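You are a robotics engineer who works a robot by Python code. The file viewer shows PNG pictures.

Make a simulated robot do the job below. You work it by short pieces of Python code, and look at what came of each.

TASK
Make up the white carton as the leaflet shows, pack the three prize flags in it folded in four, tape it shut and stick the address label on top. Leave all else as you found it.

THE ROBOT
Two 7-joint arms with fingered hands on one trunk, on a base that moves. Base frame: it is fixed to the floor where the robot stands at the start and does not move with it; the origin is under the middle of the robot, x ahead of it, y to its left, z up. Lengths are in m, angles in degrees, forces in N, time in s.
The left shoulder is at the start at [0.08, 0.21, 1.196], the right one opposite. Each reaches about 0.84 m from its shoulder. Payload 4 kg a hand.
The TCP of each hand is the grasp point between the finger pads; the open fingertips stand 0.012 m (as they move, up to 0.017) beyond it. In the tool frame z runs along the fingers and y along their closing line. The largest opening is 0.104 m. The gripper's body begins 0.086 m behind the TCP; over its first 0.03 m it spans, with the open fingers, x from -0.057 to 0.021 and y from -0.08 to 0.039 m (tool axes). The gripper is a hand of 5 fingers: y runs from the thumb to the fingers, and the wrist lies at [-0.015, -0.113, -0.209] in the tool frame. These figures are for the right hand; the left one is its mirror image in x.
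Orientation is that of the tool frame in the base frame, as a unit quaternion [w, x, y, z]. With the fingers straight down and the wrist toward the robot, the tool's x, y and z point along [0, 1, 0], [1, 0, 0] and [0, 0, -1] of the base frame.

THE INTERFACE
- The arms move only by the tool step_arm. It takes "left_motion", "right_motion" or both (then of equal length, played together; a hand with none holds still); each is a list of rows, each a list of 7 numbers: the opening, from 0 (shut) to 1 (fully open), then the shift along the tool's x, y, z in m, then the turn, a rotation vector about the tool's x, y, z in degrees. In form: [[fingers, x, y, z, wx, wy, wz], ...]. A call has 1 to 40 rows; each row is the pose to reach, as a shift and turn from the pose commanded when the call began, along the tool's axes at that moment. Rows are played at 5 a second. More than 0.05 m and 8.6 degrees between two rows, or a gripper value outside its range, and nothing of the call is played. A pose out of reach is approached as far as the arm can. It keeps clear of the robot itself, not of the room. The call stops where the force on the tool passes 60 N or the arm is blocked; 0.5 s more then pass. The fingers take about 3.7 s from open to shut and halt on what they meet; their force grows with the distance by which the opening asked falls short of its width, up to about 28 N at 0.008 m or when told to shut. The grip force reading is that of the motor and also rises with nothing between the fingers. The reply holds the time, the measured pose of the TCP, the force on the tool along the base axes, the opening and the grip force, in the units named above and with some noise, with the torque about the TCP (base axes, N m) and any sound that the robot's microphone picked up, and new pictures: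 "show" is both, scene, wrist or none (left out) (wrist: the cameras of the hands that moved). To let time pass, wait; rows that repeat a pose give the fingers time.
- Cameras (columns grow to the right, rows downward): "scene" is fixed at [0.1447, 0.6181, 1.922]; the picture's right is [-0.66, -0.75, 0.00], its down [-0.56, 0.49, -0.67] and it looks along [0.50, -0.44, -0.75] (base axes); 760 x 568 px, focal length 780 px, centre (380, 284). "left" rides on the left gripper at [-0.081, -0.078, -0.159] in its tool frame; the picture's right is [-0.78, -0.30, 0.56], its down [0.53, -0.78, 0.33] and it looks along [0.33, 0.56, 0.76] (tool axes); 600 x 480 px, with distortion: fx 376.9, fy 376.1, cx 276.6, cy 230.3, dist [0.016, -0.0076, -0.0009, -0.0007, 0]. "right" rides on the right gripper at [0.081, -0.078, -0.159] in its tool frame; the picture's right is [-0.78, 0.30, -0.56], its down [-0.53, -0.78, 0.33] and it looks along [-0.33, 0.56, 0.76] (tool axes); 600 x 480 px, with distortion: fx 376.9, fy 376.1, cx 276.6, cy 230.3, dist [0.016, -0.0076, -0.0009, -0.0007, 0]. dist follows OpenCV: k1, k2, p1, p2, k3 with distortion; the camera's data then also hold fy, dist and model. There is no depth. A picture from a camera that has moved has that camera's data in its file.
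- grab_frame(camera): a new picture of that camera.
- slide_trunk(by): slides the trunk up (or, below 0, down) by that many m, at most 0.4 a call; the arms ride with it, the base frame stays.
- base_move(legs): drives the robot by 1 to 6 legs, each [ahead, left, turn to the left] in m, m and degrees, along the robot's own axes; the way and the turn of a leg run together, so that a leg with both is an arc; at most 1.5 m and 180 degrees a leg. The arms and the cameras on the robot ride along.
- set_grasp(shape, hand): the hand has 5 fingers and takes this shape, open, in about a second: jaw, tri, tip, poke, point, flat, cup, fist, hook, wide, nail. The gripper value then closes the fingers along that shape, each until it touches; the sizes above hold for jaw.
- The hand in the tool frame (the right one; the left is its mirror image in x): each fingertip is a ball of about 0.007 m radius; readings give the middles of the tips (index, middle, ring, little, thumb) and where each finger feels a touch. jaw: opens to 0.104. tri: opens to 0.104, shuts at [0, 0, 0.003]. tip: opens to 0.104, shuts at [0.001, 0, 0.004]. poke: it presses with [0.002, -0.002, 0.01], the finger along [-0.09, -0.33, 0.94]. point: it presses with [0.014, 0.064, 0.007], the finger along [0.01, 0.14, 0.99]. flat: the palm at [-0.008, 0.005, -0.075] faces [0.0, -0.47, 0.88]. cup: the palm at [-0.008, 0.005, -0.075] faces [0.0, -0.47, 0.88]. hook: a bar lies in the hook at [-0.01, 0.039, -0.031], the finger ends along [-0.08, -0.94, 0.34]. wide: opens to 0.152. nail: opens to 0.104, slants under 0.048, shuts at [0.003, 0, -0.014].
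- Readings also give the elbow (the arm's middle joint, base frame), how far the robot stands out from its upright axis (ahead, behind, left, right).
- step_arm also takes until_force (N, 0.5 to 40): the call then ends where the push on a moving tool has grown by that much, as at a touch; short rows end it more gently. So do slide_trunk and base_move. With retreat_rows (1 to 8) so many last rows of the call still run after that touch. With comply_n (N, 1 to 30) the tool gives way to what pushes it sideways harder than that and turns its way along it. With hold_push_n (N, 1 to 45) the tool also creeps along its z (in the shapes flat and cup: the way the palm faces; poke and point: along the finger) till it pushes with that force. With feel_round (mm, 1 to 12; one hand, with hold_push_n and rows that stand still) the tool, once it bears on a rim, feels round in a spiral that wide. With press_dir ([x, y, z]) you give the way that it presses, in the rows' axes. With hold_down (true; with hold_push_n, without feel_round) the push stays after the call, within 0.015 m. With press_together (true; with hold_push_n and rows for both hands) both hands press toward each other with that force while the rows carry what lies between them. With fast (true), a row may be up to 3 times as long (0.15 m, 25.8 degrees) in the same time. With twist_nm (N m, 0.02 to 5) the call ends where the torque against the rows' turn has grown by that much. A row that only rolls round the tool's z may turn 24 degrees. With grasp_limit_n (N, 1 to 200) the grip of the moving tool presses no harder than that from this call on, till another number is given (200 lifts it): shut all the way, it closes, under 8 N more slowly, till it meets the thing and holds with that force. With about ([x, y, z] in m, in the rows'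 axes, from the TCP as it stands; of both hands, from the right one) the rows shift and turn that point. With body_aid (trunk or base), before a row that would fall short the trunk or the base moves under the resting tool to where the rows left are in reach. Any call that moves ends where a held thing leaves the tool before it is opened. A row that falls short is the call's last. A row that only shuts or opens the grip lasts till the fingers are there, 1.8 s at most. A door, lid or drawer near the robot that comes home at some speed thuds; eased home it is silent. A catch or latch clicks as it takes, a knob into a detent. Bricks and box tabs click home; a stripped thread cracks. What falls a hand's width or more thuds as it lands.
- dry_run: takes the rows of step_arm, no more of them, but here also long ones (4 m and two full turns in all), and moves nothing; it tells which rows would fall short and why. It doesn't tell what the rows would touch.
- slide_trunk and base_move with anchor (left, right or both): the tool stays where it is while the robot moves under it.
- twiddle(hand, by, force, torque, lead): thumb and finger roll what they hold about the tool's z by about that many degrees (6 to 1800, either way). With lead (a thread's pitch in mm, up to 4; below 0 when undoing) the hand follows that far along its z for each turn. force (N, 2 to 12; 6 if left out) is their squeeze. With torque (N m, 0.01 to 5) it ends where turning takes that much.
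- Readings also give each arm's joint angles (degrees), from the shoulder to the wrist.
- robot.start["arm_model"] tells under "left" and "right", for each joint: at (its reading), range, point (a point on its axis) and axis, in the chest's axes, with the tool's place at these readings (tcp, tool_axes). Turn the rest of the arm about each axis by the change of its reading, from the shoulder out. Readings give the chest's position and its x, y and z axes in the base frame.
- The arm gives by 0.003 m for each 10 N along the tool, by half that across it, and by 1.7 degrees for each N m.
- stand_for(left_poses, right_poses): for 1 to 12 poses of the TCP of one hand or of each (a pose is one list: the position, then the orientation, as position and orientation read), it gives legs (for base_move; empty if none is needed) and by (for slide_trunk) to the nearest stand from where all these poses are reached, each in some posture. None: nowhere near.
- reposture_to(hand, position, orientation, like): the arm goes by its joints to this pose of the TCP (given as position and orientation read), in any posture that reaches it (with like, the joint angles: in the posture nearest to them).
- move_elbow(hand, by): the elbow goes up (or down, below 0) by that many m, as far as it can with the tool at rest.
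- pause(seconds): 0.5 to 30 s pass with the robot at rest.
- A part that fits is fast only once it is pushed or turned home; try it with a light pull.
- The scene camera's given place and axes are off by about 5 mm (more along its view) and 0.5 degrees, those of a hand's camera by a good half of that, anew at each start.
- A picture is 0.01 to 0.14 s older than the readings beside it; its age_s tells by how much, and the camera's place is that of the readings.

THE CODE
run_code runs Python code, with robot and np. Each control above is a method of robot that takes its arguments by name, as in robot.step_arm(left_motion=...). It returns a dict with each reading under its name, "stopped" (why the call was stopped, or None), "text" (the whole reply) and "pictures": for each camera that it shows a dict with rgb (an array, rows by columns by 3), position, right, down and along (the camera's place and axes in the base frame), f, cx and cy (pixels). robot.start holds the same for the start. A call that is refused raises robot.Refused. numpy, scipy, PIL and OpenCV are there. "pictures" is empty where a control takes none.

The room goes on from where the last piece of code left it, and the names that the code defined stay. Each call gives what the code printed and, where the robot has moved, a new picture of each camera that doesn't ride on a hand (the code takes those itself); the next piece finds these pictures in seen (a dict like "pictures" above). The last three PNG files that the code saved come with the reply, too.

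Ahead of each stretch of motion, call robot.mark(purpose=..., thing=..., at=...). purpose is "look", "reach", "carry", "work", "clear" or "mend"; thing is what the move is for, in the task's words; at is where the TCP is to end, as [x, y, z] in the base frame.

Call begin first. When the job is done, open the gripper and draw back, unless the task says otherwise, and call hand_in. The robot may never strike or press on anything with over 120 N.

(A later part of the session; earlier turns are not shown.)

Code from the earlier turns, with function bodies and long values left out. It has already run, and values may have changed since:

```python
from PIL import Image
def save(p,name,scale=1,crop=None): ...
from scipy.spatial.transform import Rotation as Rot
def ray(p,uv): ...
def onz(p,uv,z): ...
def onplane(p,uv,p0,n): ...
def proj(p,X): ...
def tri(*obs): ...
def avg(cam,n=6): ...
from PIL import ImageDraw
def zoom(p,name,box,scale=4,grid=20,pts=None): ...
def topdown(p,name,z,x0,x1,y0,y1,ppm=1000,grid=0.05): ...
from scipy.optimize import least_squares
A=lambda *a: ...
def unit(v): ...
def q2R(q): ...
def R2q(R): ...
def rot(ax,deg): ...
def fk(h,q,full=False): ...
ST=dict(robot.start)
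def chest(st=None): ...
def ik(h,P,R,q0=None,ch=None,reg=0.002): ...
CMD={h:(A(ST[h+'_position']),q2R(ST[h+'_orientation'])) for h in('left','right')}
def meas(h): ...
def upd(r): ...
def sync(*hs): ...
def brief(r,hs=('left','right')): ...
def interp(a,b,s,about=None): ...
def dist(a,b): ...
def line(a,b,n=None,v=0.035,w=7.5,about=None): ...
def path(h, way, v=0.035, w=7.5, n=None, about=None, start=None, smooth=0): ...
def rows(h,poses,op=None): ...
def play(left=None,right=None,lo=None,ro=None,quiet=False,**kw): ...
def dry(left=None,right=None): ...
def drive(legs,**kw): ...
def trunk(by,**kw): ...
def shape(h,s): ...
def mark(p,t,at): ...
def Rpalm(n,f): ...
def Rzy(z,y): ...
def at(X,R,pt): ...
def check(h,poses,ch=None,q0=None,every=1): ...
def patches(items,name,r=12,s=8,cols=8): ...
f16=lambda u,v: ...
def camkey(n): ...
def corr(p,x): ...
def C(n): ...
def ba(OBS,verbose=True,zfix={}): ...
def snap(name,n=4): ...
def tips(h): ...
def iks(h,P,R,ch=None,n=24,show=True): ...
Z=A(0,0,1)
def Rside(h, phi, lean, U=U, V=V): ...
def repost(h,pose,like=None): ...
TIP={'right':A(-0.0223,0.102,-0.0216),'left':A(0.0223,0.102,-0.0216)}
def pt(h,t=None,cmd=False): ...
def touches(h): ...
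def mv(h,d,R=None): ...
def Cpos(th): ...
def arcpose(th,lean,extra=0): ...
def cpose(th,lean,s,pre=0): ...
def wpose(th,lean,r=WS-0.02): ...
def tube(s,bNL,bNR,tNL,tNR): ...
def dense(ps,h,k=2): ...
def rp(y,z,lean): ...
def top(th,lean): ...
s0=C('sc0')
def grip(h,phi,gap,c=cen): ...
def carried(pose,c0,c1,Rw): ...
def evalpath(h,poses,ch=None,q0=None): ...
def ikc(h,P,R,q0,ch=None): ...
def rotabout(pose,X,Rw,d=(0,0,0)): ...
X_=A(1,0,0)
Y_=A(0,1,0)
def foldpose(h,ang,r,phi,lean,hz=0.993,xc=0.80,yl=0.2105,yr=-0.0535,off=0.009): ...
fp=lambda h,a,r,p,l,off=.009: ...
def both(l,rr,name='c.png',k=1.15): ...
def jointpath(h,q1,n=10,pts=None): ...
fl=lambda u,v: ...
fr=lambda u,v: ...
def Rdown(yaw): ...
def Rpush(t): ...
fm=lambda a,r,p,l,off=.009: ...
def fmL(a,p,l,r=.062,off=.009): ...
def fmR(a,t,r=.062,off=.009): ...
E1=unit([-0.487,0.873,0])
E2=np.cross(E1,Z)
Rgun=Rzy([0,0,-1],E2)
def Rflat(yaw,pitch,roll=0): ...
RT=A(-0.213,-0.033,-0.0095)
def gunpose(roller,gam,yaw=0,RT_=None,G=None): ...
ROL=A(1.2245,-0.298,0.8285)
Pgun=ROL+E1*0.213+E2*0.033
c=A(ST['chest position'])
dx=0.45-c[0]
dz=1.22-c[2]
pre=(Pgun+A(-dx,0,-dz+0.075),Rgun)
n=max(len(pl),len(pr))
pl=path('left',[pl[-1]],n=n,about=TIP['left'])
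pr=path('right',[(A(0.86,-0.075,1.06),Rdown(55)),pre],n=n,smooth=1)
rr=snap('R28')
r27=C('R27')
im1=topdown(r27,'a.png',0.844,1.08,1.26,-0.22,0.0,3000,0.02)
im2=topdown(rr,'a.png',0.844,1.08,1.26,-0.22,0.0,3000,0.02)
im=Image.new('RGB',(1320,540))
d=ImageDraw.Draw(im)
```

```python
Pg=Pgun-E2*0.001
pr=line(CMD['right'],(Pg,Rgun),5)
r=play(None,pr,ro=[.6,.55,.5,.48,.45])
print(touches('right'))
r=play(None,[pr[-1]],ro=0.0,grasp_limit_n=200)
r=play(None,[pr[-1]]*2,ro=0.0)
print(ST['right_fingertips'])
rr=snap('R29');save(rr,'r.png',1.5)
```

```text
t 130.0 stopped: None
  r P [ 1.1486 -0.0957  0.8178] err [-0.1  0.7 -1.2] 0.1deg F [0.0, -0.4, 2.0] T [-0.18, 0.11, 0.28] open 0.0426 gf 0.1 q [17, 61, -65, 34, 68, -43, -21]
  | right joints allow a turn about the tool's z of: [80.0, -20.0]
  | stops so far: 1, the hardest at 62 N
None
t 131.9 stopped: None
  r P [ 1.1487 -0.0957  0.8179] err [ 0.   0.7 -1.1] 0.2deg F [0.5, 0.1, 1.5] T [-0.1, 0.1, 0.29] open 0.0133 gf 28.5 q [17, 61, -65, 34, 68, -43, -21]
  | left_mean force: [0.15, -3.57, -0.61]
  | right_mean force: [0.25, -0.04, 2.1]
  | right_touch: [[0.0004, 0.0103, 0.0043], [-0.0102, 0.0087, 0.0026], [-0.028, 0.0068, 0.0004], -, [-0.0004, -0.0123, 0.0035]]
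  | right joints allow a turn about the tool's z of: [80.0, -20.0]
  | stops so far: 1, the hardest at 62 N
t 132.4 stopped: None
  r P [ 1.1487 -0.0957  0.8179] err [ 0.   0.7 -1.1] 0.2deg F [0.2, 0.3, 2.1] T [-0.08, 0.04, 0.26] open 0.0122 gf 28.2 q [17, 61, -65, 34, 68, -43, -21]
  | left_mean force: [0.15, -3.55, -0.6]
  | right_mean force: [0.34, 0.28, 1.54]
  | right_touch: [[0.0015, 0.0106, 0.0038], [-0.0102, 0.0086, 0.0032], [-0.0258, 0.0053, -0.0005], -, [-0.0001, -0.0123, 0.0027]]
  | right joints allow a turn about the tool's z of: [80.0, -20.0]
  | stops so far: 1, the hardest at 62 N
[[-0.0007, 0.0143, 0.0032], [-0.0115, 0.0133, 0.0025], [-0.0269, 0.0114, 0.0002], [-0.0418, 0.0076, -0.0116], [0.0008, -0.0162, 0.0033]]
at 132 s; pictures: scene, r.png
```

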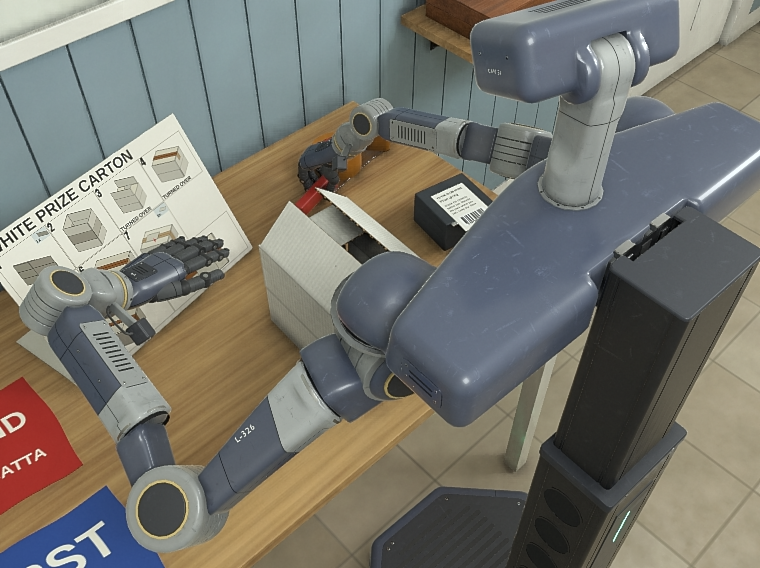

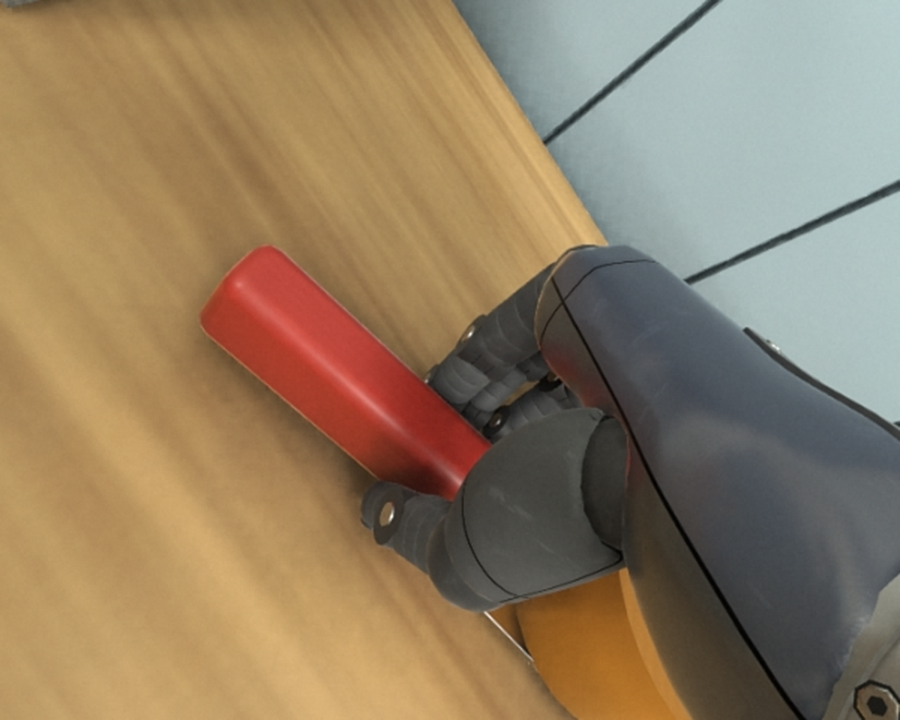

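```python
mark('carry','tape gun',CMD['right'][0]+Z*0.025)
r=play(None,line(CMD['right'],mv('right',[0,0,.025]),4)+[mv('right',[0,0,.025])]*2)
print(ST['right_fingertips'])
rr=snap('R30');s=snap('sc30');l=snap('L30');both(l,rr);zoom(s,'a.png',(280,70,420,230),5)
```

```text
t 134.0 stopped: None
  r P [ 1.1487 -0.0956  0.8426] err [ 0.   0.8 -1.4] 0.3deg F [-0.4, -1.7, -2.6] T [0.25, 0.05, -0.01] open 0.0113 gf 28.7 q [19, 63, -67, 38, 67, -46, -17]
  | left_mean force: [-0.1, -3.62, -0.65]
  | right_mean force: [-0.54, -0.47, -3.45]
  | right_touch: [[0.006, 0.0098, 0.0044], [-0.0109, 0.0082, 0.0025], [-0.0271, 0.0058, -0.0018], [-0.0408, 0.0063, -0.0131], [0.0013, -0.0125, 0.0028]]
  | right joints allow a turn about the tool's z of: [90.0, -20.0]
  | stops so far: 1, the hardest at 62 N
[[0.0052, 0.0134, 0.0048], [-0.0119, 0.0131, 0.0035], [-0.028, 0.0105, 0.0], [-0.0415, 0.0097, -0.0127], [0.0008, -0.0162, 0.0033]]
at 134 s; pictures: scene, c.png, a.png
```

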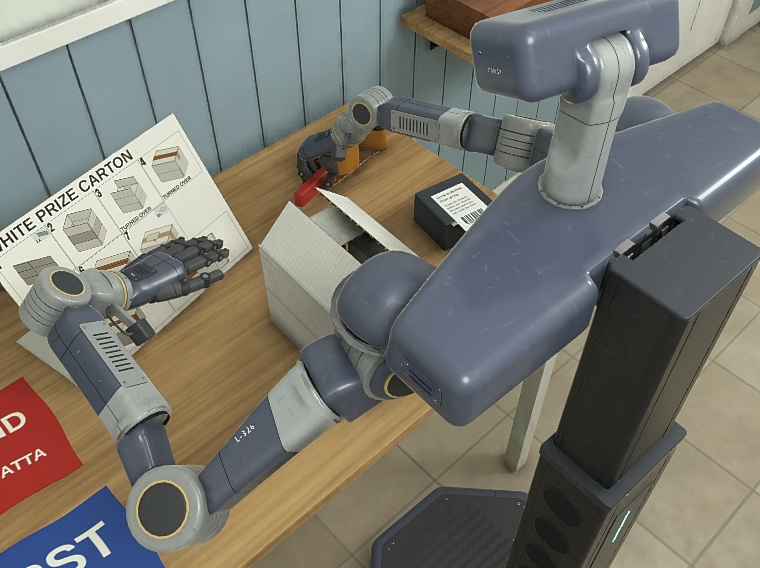

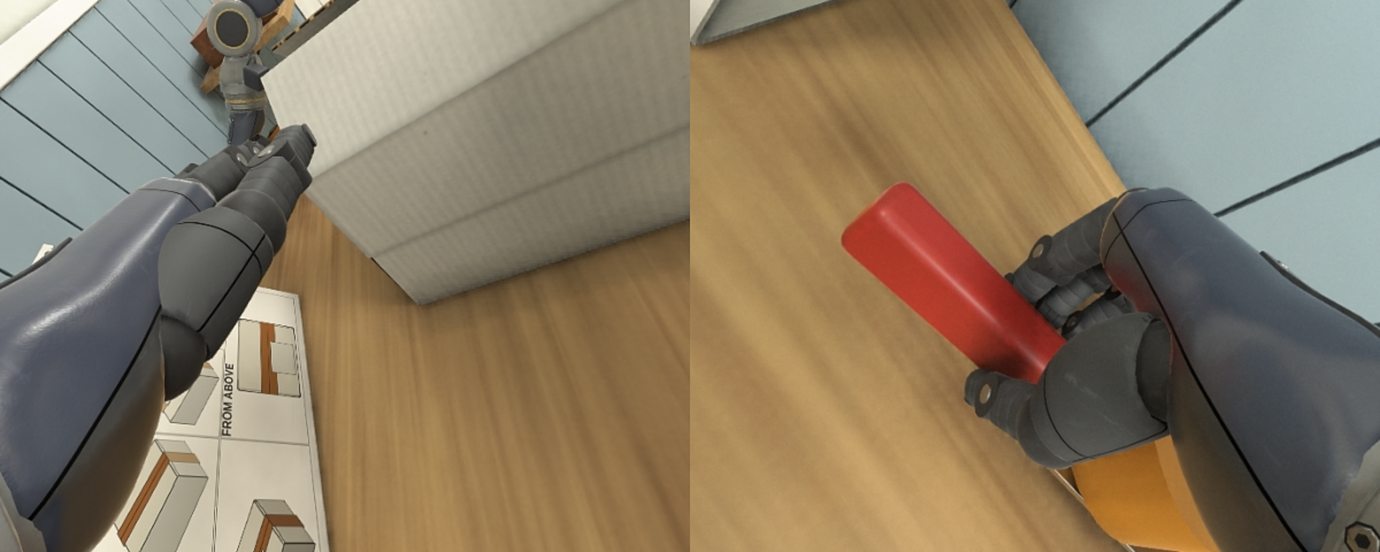

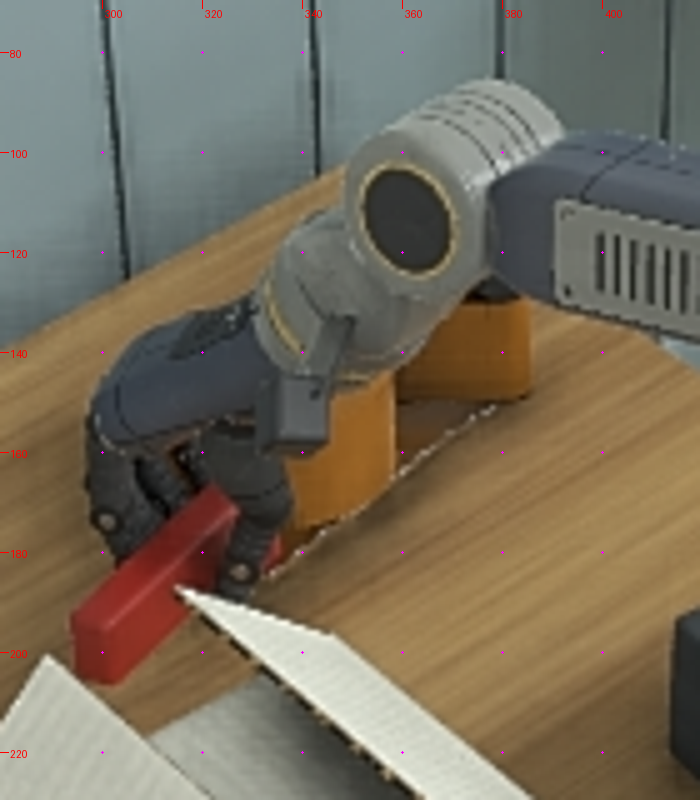

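```python
def circ(c,r,e3,n=24,a0=0,a1=360): return [A(c[0]+r*np.cos(t),c[1]+r*np.sin(t),e3) for t in np.radians(np.linspace(a0,a1,n+1))]
def boxl(x0,x1,y0,y1,z0,z1):
    v=lambda i,j,k:A([x0,x1][i],[y0,y1][j],[z0,z1][k])
    return [[v(0,0,k),v(1,0,k),v(1,1,k),v(0,1,k),v(0,0,k)] for k in(0,1)]+[[v(i,j,0),v(i,j,1)] for i in(0,1) for j in(0,1)]
GUNL=boxl(.165,.295,.021,.042,-.0155,.0155)+[circ((0,0),.012,-.026),circ((0,0),.012,.026),circ((.104,.06),.054,-.024),circ((.104,.06),.054,.024),[A(0,-.008,.0275),A(.18,.0196,.0275),A(.179,.073,.0275)],[A(.0135,.023,-.025),A(.0135,.023,.025)]]
def wire(p,lines,pose,name=None,box=None,scale=2,col=(0,255,0),im=None):
    box=box or (0,0,p['rgb'].shape[1],p['rgb'].shape[0])
    if im is None:
        im=Image.fromarray(p['rgb']).crop(box);im=im.resize((int(im.width*scale),int(im.height*scale)),Image.BICUBIC)
    d=ImageDraw.Draw(im)
    for ln in lines:
        Xs=pose[0]+np.array(ln)@pose[1].T
        if ((Xs-p['position'])@p['along']).min()<0.02: continue
        uv=(proj(p,Xs)-A(box[:2])+.5)*scale;d.line([tuple(x) for x in uv],fill=col)
    if name: im.save(name)
    return im
def hcat(ims,name):
    W=sum(i.width for i in ims);H=max(i.height for i in ims);o=Image.new('RGB',(W,H));x=0
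    for i in ims: o.paste(i,(x,0));x+=i.width
    o.save(name)
GUN0=(ROL.copy(),np.stack([E1,E2,-Z],1))
def fitpose(pose0,obs,prior=(0.02,0.3),extra=None):
    def P(x): return pose0[0]+x[:3],Rot.from_rotvec(x[3:]).as_matrix()@pose0[1]
    def f(x):
        t,R=P(x);res=[]
        for p,uv,Xm in obs: res+=list(proj(p,t+R@A(Xm))[0]-uv)
        if extra: res+=list(extra(t,R))
        return np.r_[res,x[:3]/prior[0],x[3:]/prior[1]]
    s_=least_squares(f,np.zeros(6),x_scale=0.01);print('res',s_.fun[:-6].round(1));return P(s_.x)
hcat([wire(s0,GUNL,GUN0,None,(285,105,395,235),5),wire(C('R28'),GUNL,GUN0,None,(50,200,450,480),2)],'a.png')
hcat([Image.fromarray(s['rgb']).crop((285,105,395,235)).resize((550,650),Image.BICUBIC),Image.fromarray(rr['rgb']).crop((100,140,450,480)).resize((700,680),Image.BICUBIC)],'b.png')
```

```text
at 134 s; pictures: a.png, b.png
```

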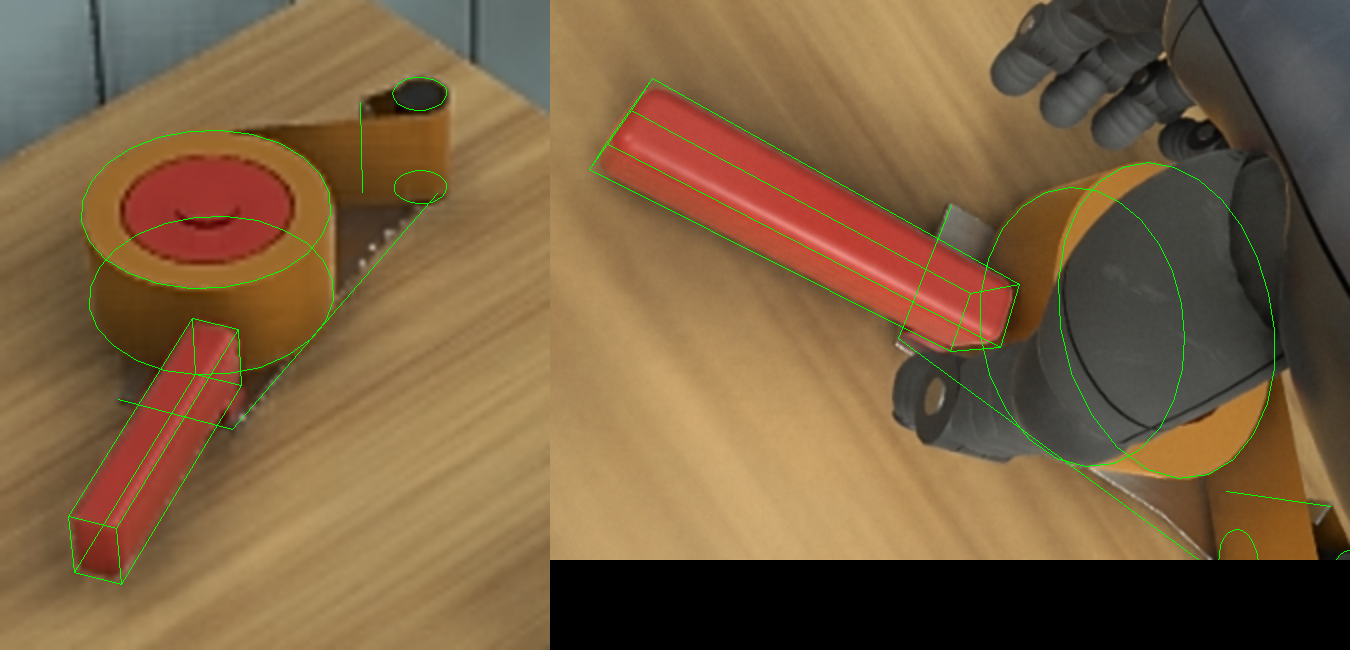

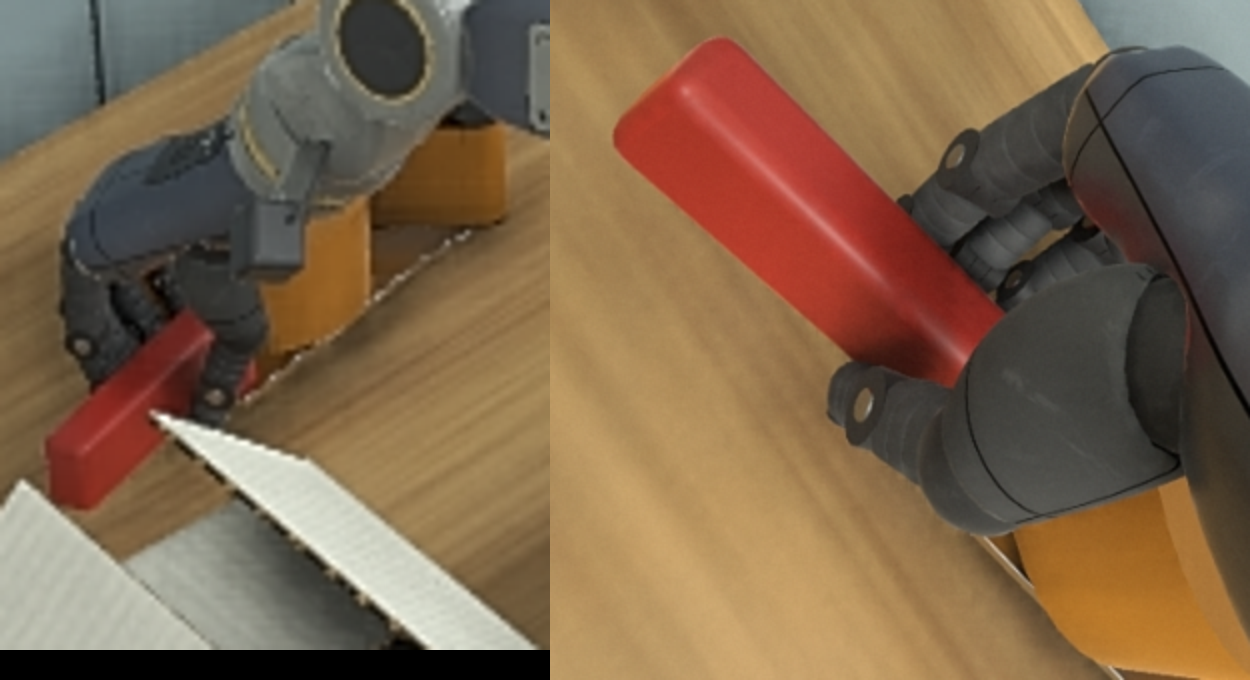

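```python
from scipy.spatial import ConvexHull
from scipy import ndimage as ndi
def rbox(x0,x1,y0,y1,z0,z1,r):
    dirs=[unit(d) for d in [(1,0,0),(0,1,0),(0,0,1),(1,1,0),(1,0,1),(0,1,1),(1,1,1)]];P=[]
    for sx in(-1,1):
        for sy in(-1,1):
            for sz in(-1,1):
                c=A(x1-r if sx>0 else x0+r,y1-r if sy>0 else y0+r,z1-r if sz>0 else z0+r)
                P+=[c+d*A(sx,sy,sz)*r for d in dirs]
    return np.array(P)
HND=rbox(.165,.295,.021,.042,-.0155,.0155,.004)
ROLLM=np.array(circ((.104,.06),.054,-.024,48)+circ((.104,.06),.054,.024,48))
RLRM=np.array(circ((0,0),.0123,-.0255,24)+circ((0,0),.0123,.0255,24))
def hulld(p,M,pose,uv):
    q=proj(p,pose[0]+M@pose[1].T);eq=ConvexHull(q).equations
    return (uv@eq[:,:2].T+eq[:,2]).max(1)
def rededge(p,pose,maxd=25):
    im=p['rgb'].astype(float);r,g,b=im[...,0],im[...,1],im[...,2]
    m=(r>60)&(g<0.5*r)&(np.abs(g-b)<0.14*r+4)
    lab,n=ndi.label(m);cen=proj(p,pose[0]+pose[1]@A(.265,.031,0))[0]
    if n==0: return np.zeros((0,2))
    ds=ndi.distance_transform_edt(~m,return_indices=True)[1];ci=np.clip(cen[::-1].round().astype(int),0,A(m.shape).astype(int)-1)
    m=ndi.binary_fill_holes(lab==lab[ds[0][ci[0],ci[1]],ds[1][ci[0],ci[1]]])
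    dark=ndi.binary_dilation((im.max(2)<120)&(im.max(2)-im.min(2)<22),iterations=2)
    e=m&~ndi.binary_erosion(m,border_value=1)&~dark
    uv=np.argwhere(e)[:,::-1].astype(float)
    return uv[np.abs(hulld(p,HND,pose,uv))<maxd]
def fitgun(pose0,cams,sil=(),pts=(),prior=(0.01,0.3)):
    E=[(p,rededge(p,pose0)) for p in cams]
    def P(x): return pose0[0]+x[:3]+(np.eye(3)-Rot.from_rotvec(x[3:]).as_matrix())@pose0[1]@A(.213,.031,0),Rot.from_rotvec(x[3:]).as_matrix()@pose0[1]
    def f(x):
        po=P(x);res=[]
        for p,uv in E:
            if len(uv): res+=list((hulld(p,HND,po,uv)+0.5)*min(1,6/np.sqrt(len(uv))))
        for p,M,uv in sil: res+=list(2*hulld(p,M,po,np.array(uv,float)))
        for p,uv,Xm in pts: res+=list(2*(proj(p,po[0]+po[1]@A(Xm))[0]-uv))
        return np.r_[res,x[:3]/prior[0],x[3:]/prior[1]]
    s_=least_squares(f,np.zeros(6),x_scale=0.01,loss='soft_l1',f_scale=0.7,diff_step=None);print('n',[len(e[1]) for e in E],'rms %.2f'%np.sqrt(np.mean(s_.fun**2)));return P(s_.x)
def inhand(gp,h='right'):
    P,R=meas(h);return R.T@(gp[0]-P),R.T@gp[1]
def showgun(gp):
    t,G=inhand(gp);print('roller',gp[0],'in tool',t,'rotvec',np.degrees(Rot.from_matrix(G).as_rotvec()).round(1),'TCP in gun',-G.T@t)
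g0=(GUN0[0]+Z*0.02,GUN0[1]);g0=rotabout(g0,meas('right')[0],rot(Z,-8))
gp=fitgun(g0,[rr,s],sil=[(s,RLRM,[(385.5,133),(385.7,145),(382,149.5)]),(s,ROLLM,[(358.5,150),(358.7,162),(352,170.5)]),(rr,ROLLM,[(340,442),(350,459),(365,469)])])
showgun(gp)
hcat([wire(s,GUNL,gp,None,(285,105,395,235),5),wire(rr,GUNL,gp,None,(100,140,450,480),2)],'a.png')
```

```text
n [389, 73] rms 2.68
roller [ 1.1938 -0.3066  0.8255] in tool [-0.2064 -0.063   0.0175] rotvec [0.9 7.8 8.2] TCP in gun [0.2137 0.0329 0.0103]
at 134 s; pictures: a.png
```

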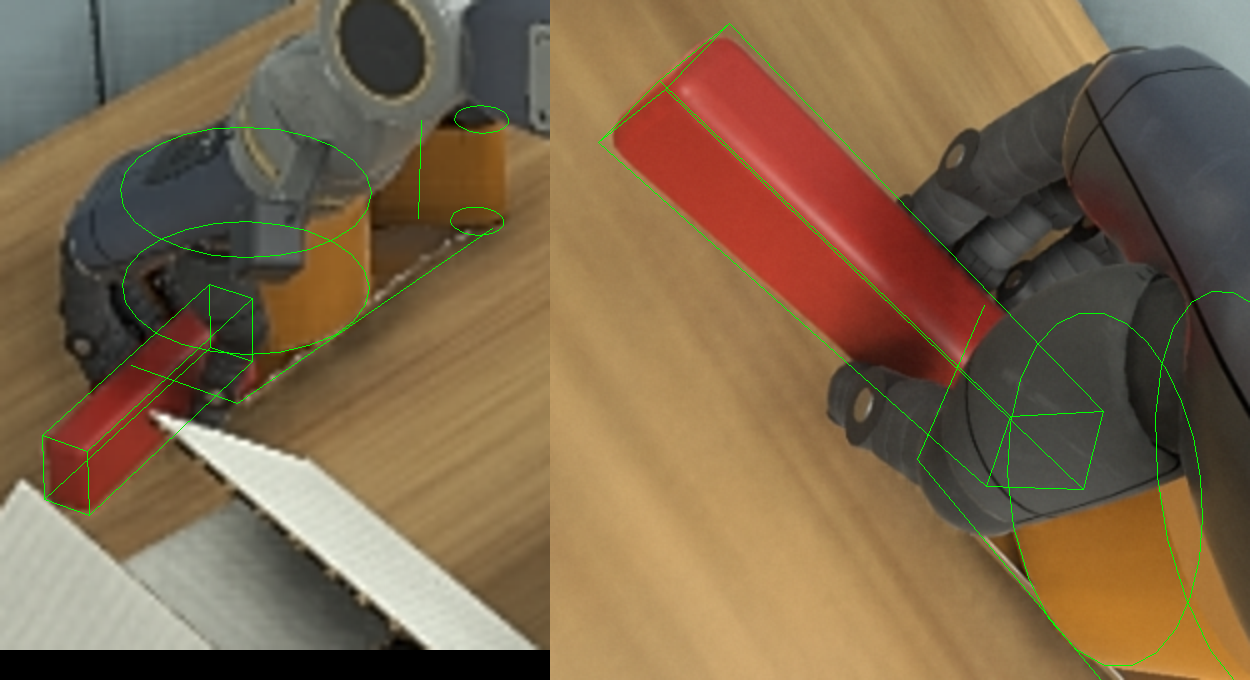

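```python
piv=gp[0]+gp[1]@A(-0.009,0,0.0275);e2w=gp[1][:,1];e2w=unit([e2w[0],e2w[1],0]);print(piv,e2w,np.degrees(np.arctan2(e2w[1],e2w[0])))
g=CMD['right'];pr=[]
N=12
for i in range(1,N+1):
    e=i/N;Rw=rot(Z,-20*e)@rot(e2w,34*e**1.3)
    pr.append(carried(g,piv,piv+A(-0.105*min(1,e*1.2),0.015*e,0.004*e),Rw))
print(pr[-1][0],(pr[-1][1]@inhand(gp)[1])[:,0])
d=dry(None,pr)
if 'every row' in d['text']:
    mark('carry','tape gun',pr[-1][0])
    t_,G_=inhand(gp)
    r=play(None,pr);print(ST['right_fingertips'])
    rr=snap('R31');s=snap('sc31');P,R=meas('right');gp=fitgun((P+R@t_,R@G_),[rr,s]);showgun(gp)
    hcat([wire(s,GUNL,gp,None,(300,60,480,240),4),wire(rr,GUNL,gp,None,(100,140,450,480),2)],'a.png')
```

```text
[ 1.1949 -0.3118  0.797 ] [0.9337 0.3581 0.    ] 20.983519038303903
[ 1.1212 -0.1421  0.9617] [-0.0108  0.7469  0.6648]
every row is in reach
right fingertips at the last pose, as now bent (base frame): [[1.134, -0.133, 0.96], [1.136, -0.147, 0.952], [1.137, -0.163, 0.946], [1.138, -0.181, 0.948], [1.104, -0.141, 0.957]]
t 136.9 stopped: None
  r P [ 1.1207 -0.1425  0.9601] err [-0.5 -0.4 -1.6] 0.3deg F [0.0, -0.7, -1.2] T [-0.26, 0.36, 0.04] open 0.0116 gf 28.0 q [38, 60, -55, 55, 80, -57, 0]
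  | right_touch: [[0.0059, 0.0119, 0.0038], [-0.0101, 0.0079, 0.0026], [-0.0257, 0.0049, -0.0015], -, [0.0013, -0.0124, 0.0034]]
  | right joints allow a turn about the tool's z of: [100.0, -50.0]
  | stops so far: 1, the hardest at 62 N
[[0.0047, 0.015, 0.005], [-0.0114, 0.013, 0.0042], [-0.0272, 0.0092, -0.0004], [-0.0422, 0.0113, -0.0131], [0.0021, -0.017, 0.003]]
n [355, 55] rms 1.58
roller [ 1.0733 -0.3007  0.8177] in tool [-0.2009 -0.079   0.0305] rotvec [ 5.4 12.1 13. ] TCP in gun [0.2158 0.0303 0.0088]
at 137 s; pictures: scene, a.png
```

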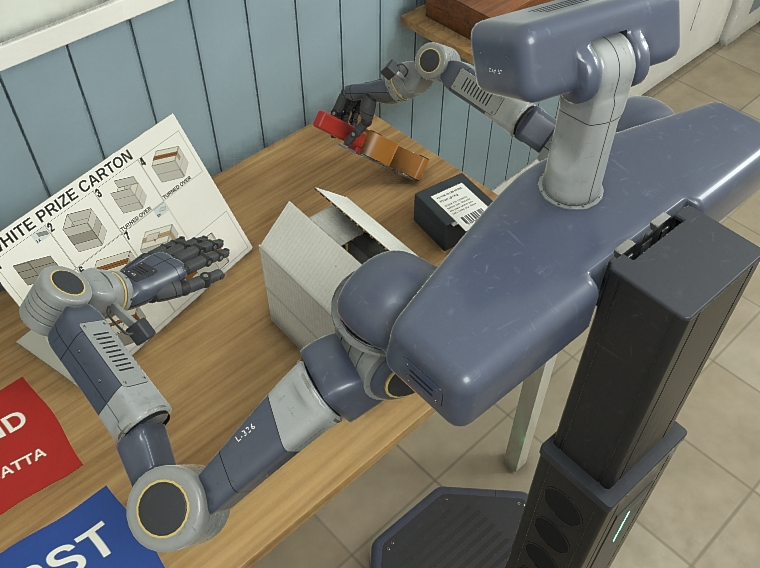

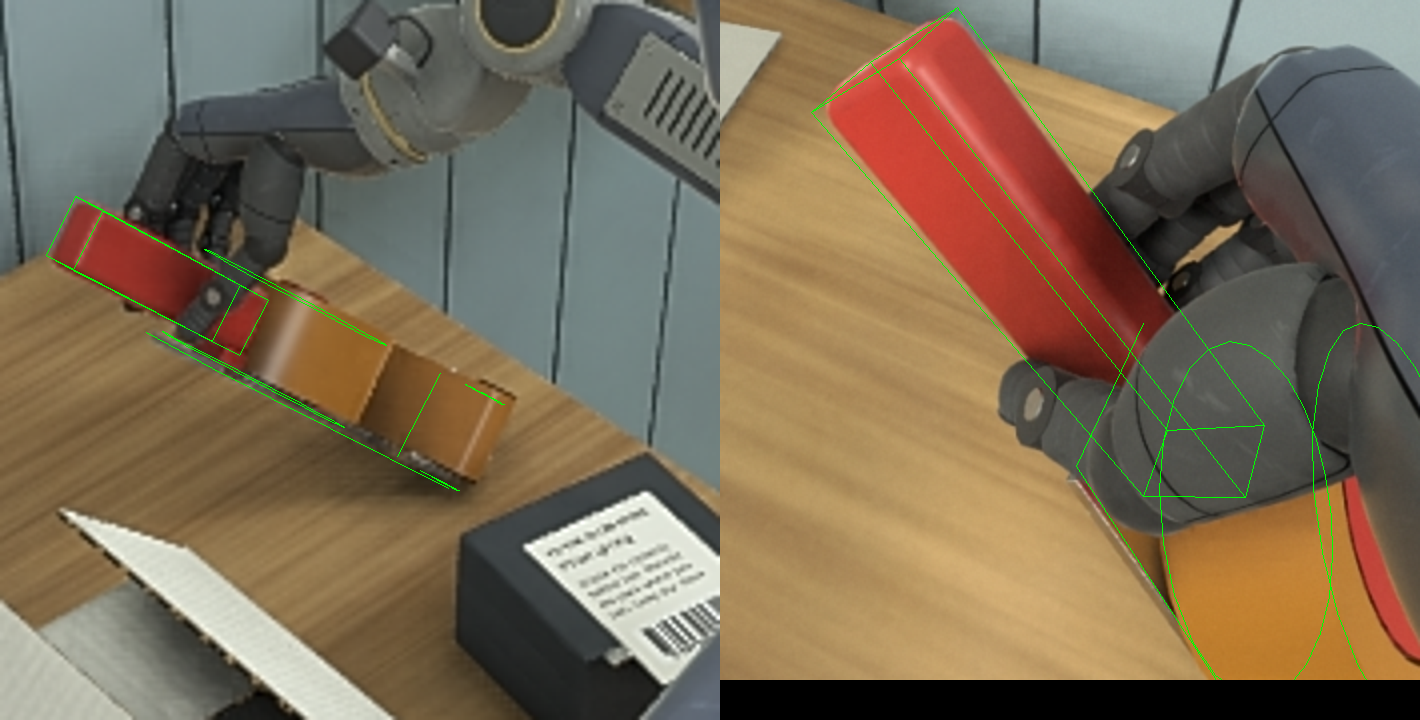

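```python
t_,G_=inhand(gp)
piv=gp[0]+gp[1]@A(-0.009,0,0.0275);piv[2]=0.80
e1w=gp[1][:,0];print(e1w,gp[1][:,2],piv)
yw=np.degrees(np.arctan2(e1w[1],e1w[0]))-90
Rflatgun=np.stack([rot(Z,yw)@Y_,rot(Z,yw)@X_,-Z],1)
rv=Rot.from_matrix(Rflatgun@gp[1].T).as_rotvec()
g=CMD['right'];pr=[]
for i in range(1,11):
    e=i/10;e=0.4*e+0.6*np.sin(e*np.pi/2);pr.append(carried(g,piv,piv,Rot.from_rotvec(rv*e).as_matrix()))
dzz=0.8205-pr[-1][0][2];print(pr[-1][0],dzz)
pr=[(P+Z*dzz*(i+1)/10,R) for i,(P,R) in enumerate(pr)]
d=dry(None,pr)
if 'every row' in d['text']:
    mark('mend','tape gun',pr[-1][0])
    r=play(None,pr)
    r=play(None,[pr[-1]],ro=0.5)
    P,R=pr[-1];gexp=(P+R@t_,R@G_)
    up=(P+A(0.01,-0.02,0.075),Rzy([0,0,-1],Rflatgun[:,1]))
    r=play(None,path('right',[(P+Z*0.04,R),up],v=0.025,smooth=.5),ro=0.6)
    rr=snap('R32');s=snap('sc32');gexp[0][2]=0.8285;gp=fitgun((gexp[0],Rflatgun),[rr,s]);print(gp)
    hcat([wire(s,GUNL,gp,None,(300,80,480,260),4),wire(rr,GUNL,gp,None,(100,140,450,480),2)],'a.png')
```

```text
[0.0855 0.7009 0.7081] [-0.1161  0.7129 -0.6916] [ 1.0693 -0.2874  0.8   ]
[ 1.1276 -0.072   0.8142] 0.006259173359783876
every row is in reach
right fingertips at the last pose, as now bent (base frame): [[1.143, -0.066, 0.814], [1.142, -0.081, 0.819], [1.14, -0.096, 0.826], [1.141, -0.108, 0.842], [1.111, -0.072, 0.815]]
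t 139.3 stopped: None
  r P [ 1.1277 -0.0717  0.8199] err [ 0.1  0.3 -0.6] 0.4deg F [-1.6, 0.3, 0.2] T [-0.13, 0.1, 0.14] open 0.0116 gf 28.4 q [16, 58, -79, 53, 20, -52, 43]
  | right_touch: [[0.0081, 0.0117, 0.0041], [-0.0099, 0.008, 0.0027], [-0.0268, 0.0056, -0.0007], [-0.041, 0.0058, -0.0138], [0.0002, -0.013, 0.0022]]
  | right joints allow a turn about the tool's z of: [60.0, -70.0]
  | stops so far: 1, the hardest at 62 N
t 140.8 stopped: None
  r P [ 1.1274 -0.071   0.8191] err [-0.2  1.  -1.4] 0.4deg F [-0.4, 0.1, 0.8] T [-0.26, 0.05, 0.19] open 0.0519 gf 0.1 q [16, 58, -79, 53, 20, -52, 43]
  | left_mean force: [0.07, -4.02, -0.72]
  | right_mean force: [-0.64, 0.11, 0.72]
  | right joints allow a turn about the tool's z of: [60.0, -70.0]
  | stops so far: 1, the hardest at 62 N
t 142.2 stopped: None
  r P [ 1.1374 -0.0913  0.8944] err [-0.2  0.7 -1.1] 0.3deg F [0.6, -1.5, -1.4] T [0.07, 0.1, -0.16] open 0.0606 gf 0.1 q [19, 64, -69, 56, 32, -62, 45]
  | right joints allow a turn about the tool's z of: [60.0, -70.0]
  | stops so far: 1, the hardest at 62 N
n [581, 71] rms 1.08
(array([ 1.0948, -0.2858,  0.8148]), array([[ 0.0143,  0.9965,  0.082 ],
       [ 0.9991, -0.0176,  0.0389],
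       [ 0.0402,  0.0814, -0.9959]]))
at 142 s; pictures: scene, a.png
```

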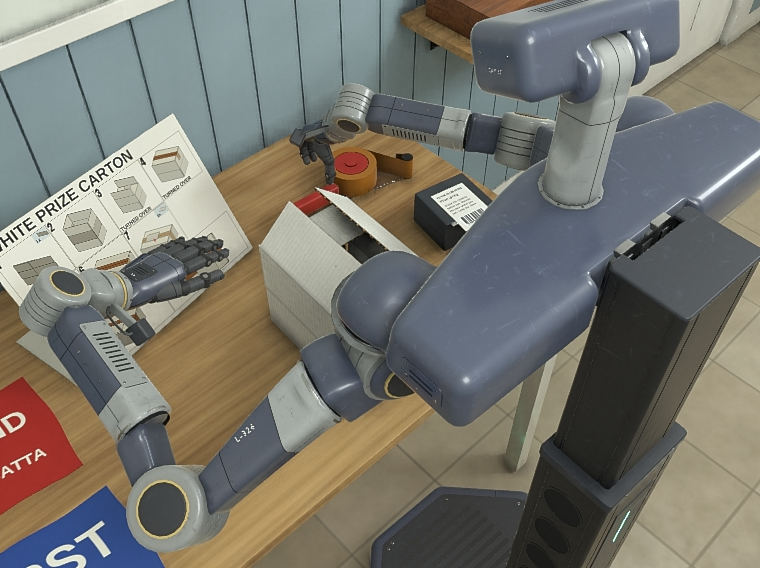

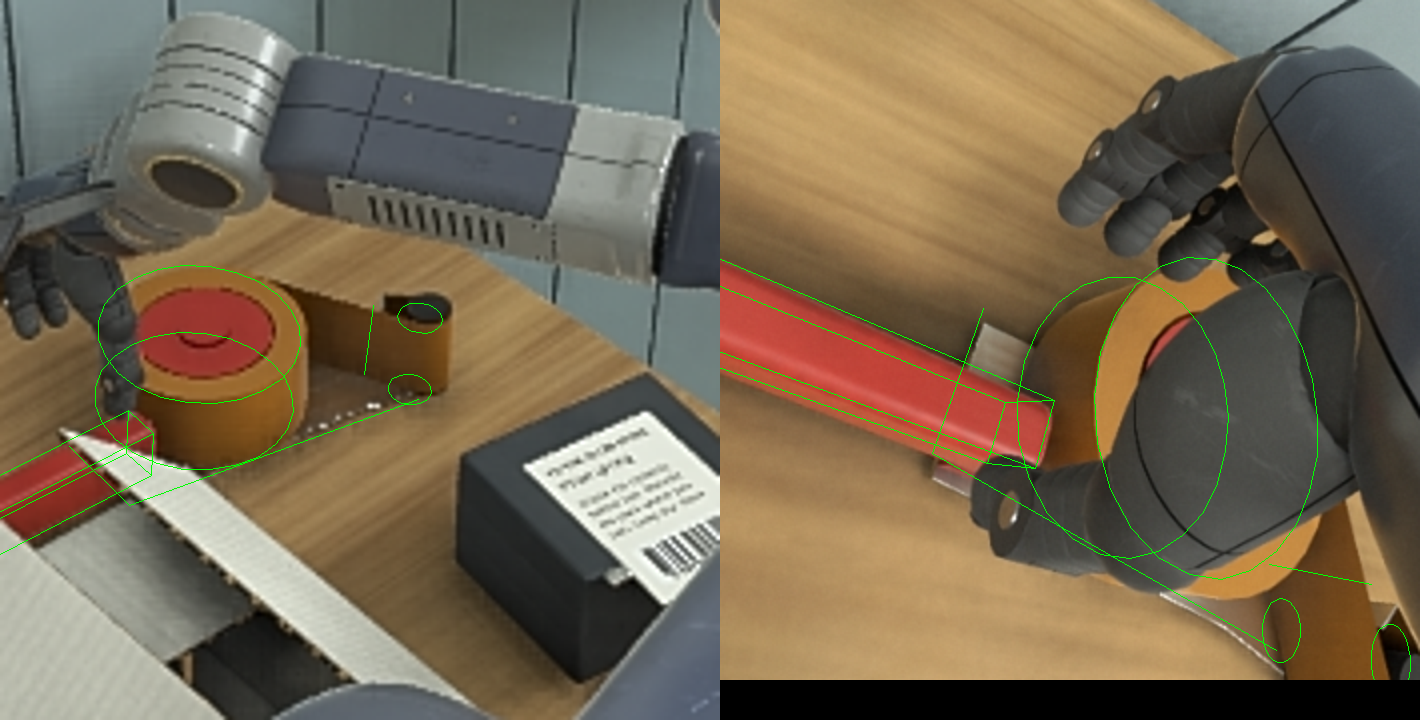

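```python
def gunflat(s,hub,rol):
    # scene picks, referred to the first picture where the pose was known
    h0=onz(s0,(326,146.3),.853);r0=onz(s0,(368.7,123.6),.853)
    H=onz(s,hub,.853)-h0+(ROL+E1*.104+E2*.06);Rr_=onz(s,rol,.853)-r0+ROL
    a=np.arctan2(*(H-Rr_)[1::-1])+np.arctan2(.06,.104);e1=A(np.cos(a),np.sin(a),0);e2=np.cross(e1,Z)
    print('len',np.linalg.norm(H-Rr_),'yaw',np.degrees(a));return H-e1*.104-e2*.06,np.stack([e1,e2,-Z],1)
gp=gunflat(s,(351.3,163.2),(407,156.3));print(gp)
hcat([wire(s,GUNL,gp,None,(300,80,480,260),4),wire(rr,GUNL,gp,None,(100,140,450,480),2)],'a.png')
```

```text
len 0.11997741629922917 yaw 88.72018163786923
(array([ 1.0848, -0.2857,  0.8285]), array([[ 0.0223,  0.9998, -0.    ],
       [ 0.9998, -0.0223, -0.    ],
       [ 0.    ,  0.    , -1.    ]]))
at 142 s; pictures: a.png
```

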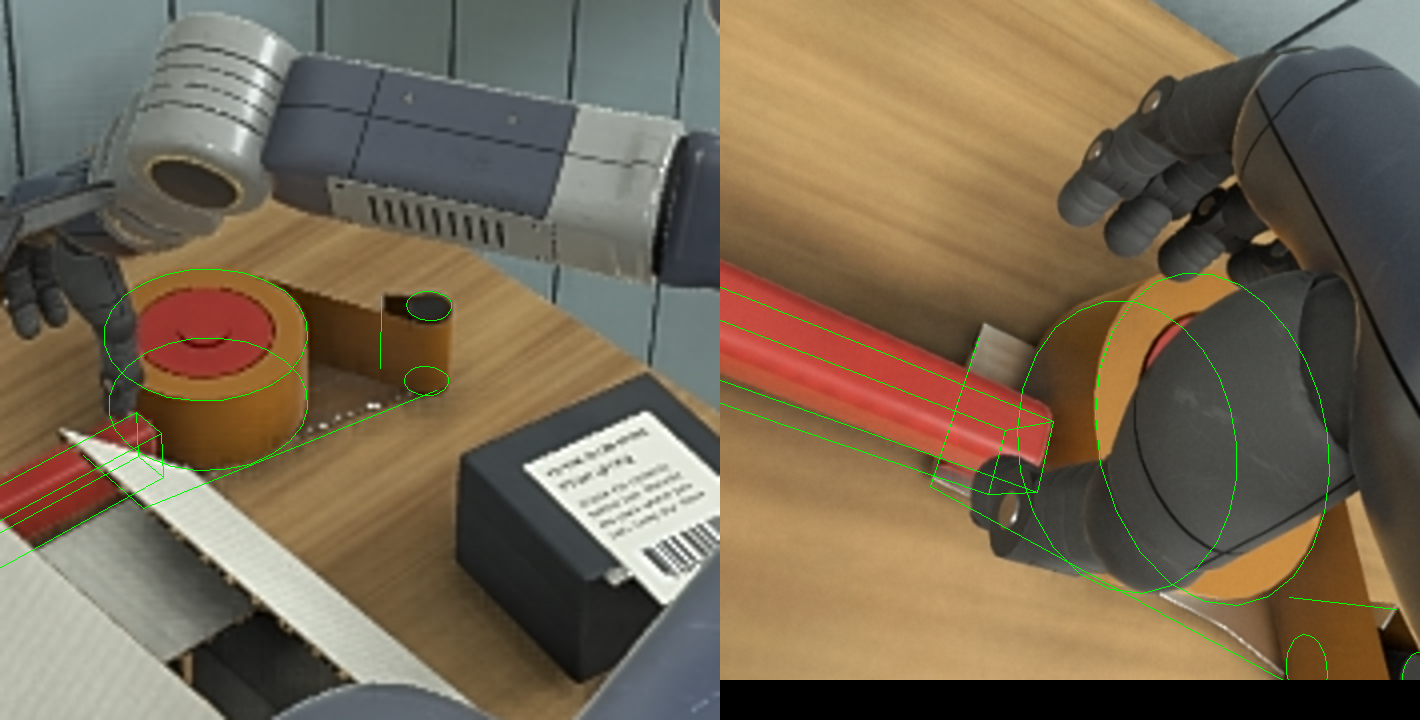

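```python
HUB=A(1.1485,-0.183,0.8285);Rg=Rdown(-3)
mark('reach','tape gun',[1.1485,-0.178,0.833])
shape('right','wide')
Pg=HUB+Rg@A(0.005,0.001,0);Pg[2]=0.833
r=play(None,path('right',[(Pg+Z*0.055,Rg)],v=0.025),ro=1.0)
print(ST['right_fingertips'])
rr=snap('R33');s=snap('sc33')
hcat([wire(s,GUNL,gp,None,(300,80,480,260),4),wire(rr,GUNL,gp,None,(100,140,450,480),2)],'a.png')
```

```text
right wide [[0.0066, 0.0823, -0.0139], [-0.011, 0.0807, -0.0119], [-0.0274, 0.0816, -0.0153], [-0.0449, 0.0742, -0.0343], [-0.0009, -0.0824, -0.0138]] None
t 144.5 stopped: None
  r P [ 1.1495 -0.1777  0.8865] err [-0.3  0.4 -1.5] 0.3deg F [0.0, 1.2, -0.7] T [-0.22, 0.21, -0.15] open 0.152 gf 0.0 q [28, 64, -69, 52, 41, -55, 27]
  | right joints allow a turn about the tool's z of: [70.0, -60.0]
  | stops so far: 1, the hardest at 62 N
[[0.0066, 0.0823, -0.0139], [-0.0102, 0.0829, -0.0128], [-0.0272, 0.084, -0.0172], [-0.0455, 0.0778, -0.038], [-0.0001, -0.0835, -0.0151]]
at 145 s; pictures: scene, a.png
```

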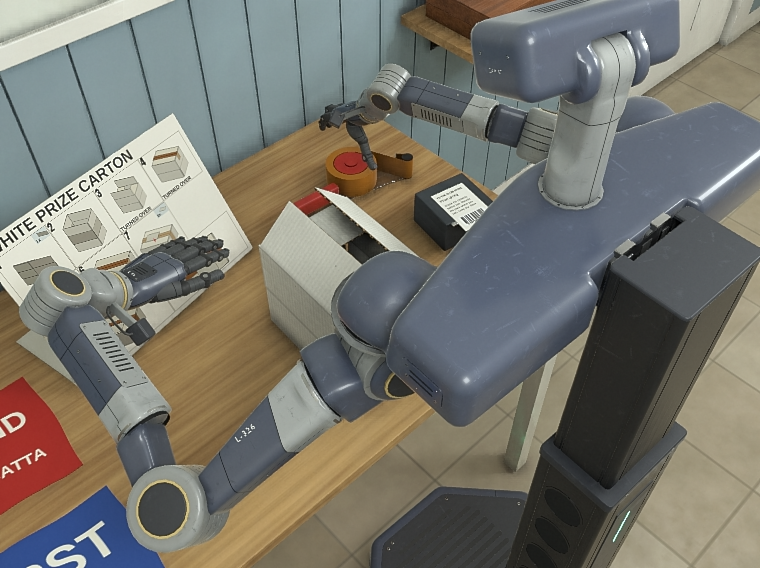

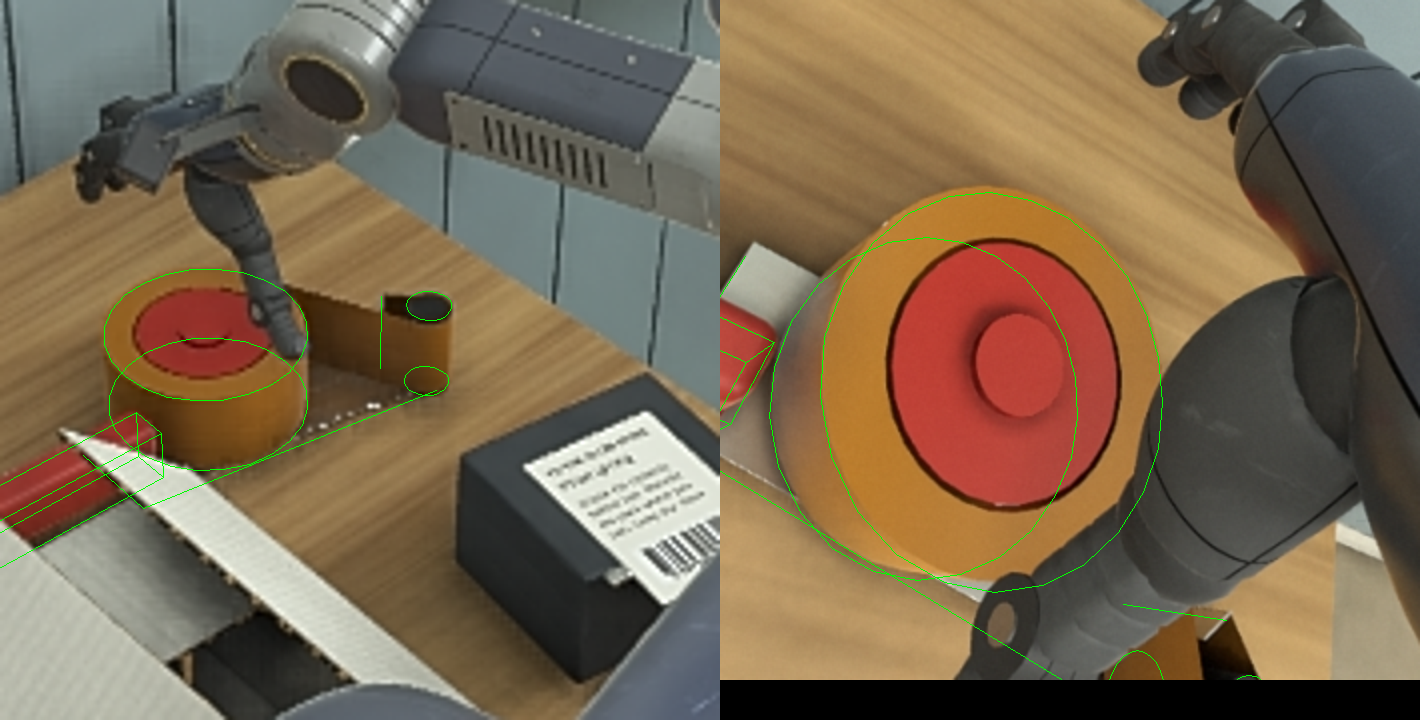

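```python
Pg=Pg+A(0.0015,0,-0.003)
r=play(None,line(CMD['right'],(Pg,Rg),3),ro=[1,.95,.9])
print(touches('right'))
r=play(None,[(Pg,Rg)],ro=0.0,quiet=True)
r=play(None,[(Pg,Rg)]*2,ro=0.0);print(ST['right_fingertips'])
rr=snap('R34');P,R=meas('right')
mark('carry','tape gun',CMD['right'][0]+Z*0.025)
r=play(None,line(CMD['right'],mv('right',[0,0,.025]),4)+[mv('right',[0,0,.025])]*2);print(ST['right_fingertips'])
r2=snap('R35');s=snap('sc35')
both(rr,r2);zoom(s,'a.png',(290,70,450,230),5)
```

```text
t 145.6 stopped: None
  r P [ 1.1505 -0.1775  0.8297] err [-0.8  0.6 -0.3] 0.2deg F [-1.8, 0.0, 4.4] T [-0.07, 0.23, 0.08] open 0.1427 gf 4.9 q [25, 60, -68, 44, 39, -47, 25]
  | right_touch: [-, -, -, -, [-0.0007, -0.0551, -0.0235]]
  | right joints allow a turn about the tool's z of: [60.0, -50.0]
  | stops so far: 1, the hardest at 62 N
[None, None, None, None, [1.0954, -0.1754, 0.8532]]
t 148.6 stopped: None
  r P [ 1.1516 -0.1777  0.8292] err [ 0.3  0.4 -0.8] 0.3deg F [-0.1, -0.9, 1.8] T [0.06, -0.15, 0.07] open 0.1177 gf 4.3 q [25, 60, -68, 44, 39, -47, 26]
  | left_mean force: [0.34, -3.58, -1.32]
  | right_mean force: [-0.76, -0.89, 1.64]
  | right_touch: [[0.0074, 0.0521, -0.0237], -, -, -, [0.0012, -0.0526, -0.0248]]
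  | right joints allow a turn about the tool's z of: [60.0, -50.0]
  | stops so far: 1, the hardest at 62 N
[[0.0059, 0.066, -0.0008], [-0.0111, 0.0639, 0.0007], [-0.027, 0.0597, 0.0001], [-0.043, 0.0567, -0.0202], [0.0004, -0.0622, -0.0009]]
t 150.3 stopped: None
  r P [ 1.1512 -0.1781  0.8527] err [-0.1 -0.  -2.3] 0.3deg F [-0.1, -0.6, -2.8] T [0.02, -0.01, -0.11] open 0.1096 gf 15.0 q [26, 62, -70, 48, 40, -50, 27]
  | left_mean force: [0.43, -3.4, -1.22]
  | right_mean force: [-0.36, -0.85, -3.69]
  | right_touch: [[0.0059, 0.0536, -0.0021], [-0.0113, 0.0536, 0.0021], -, -, [0.0001, -0.0518, 0.0003]]
  | right joints allow a turn about the tool's z of: [60.0, -50.0]
  | stops so far: 1, the hardest at 62 N
[[0.0061, 0.0588, 0.0017], [-0.0117, 0.059, 0.0024], [-0.0267, 0.0566, 0.0], [-0.0436, 0.0538, -0.0169], [0.0003, -0.0567, 0.0006]]
at 150 s; pictures: scene, c.png, a.png
```

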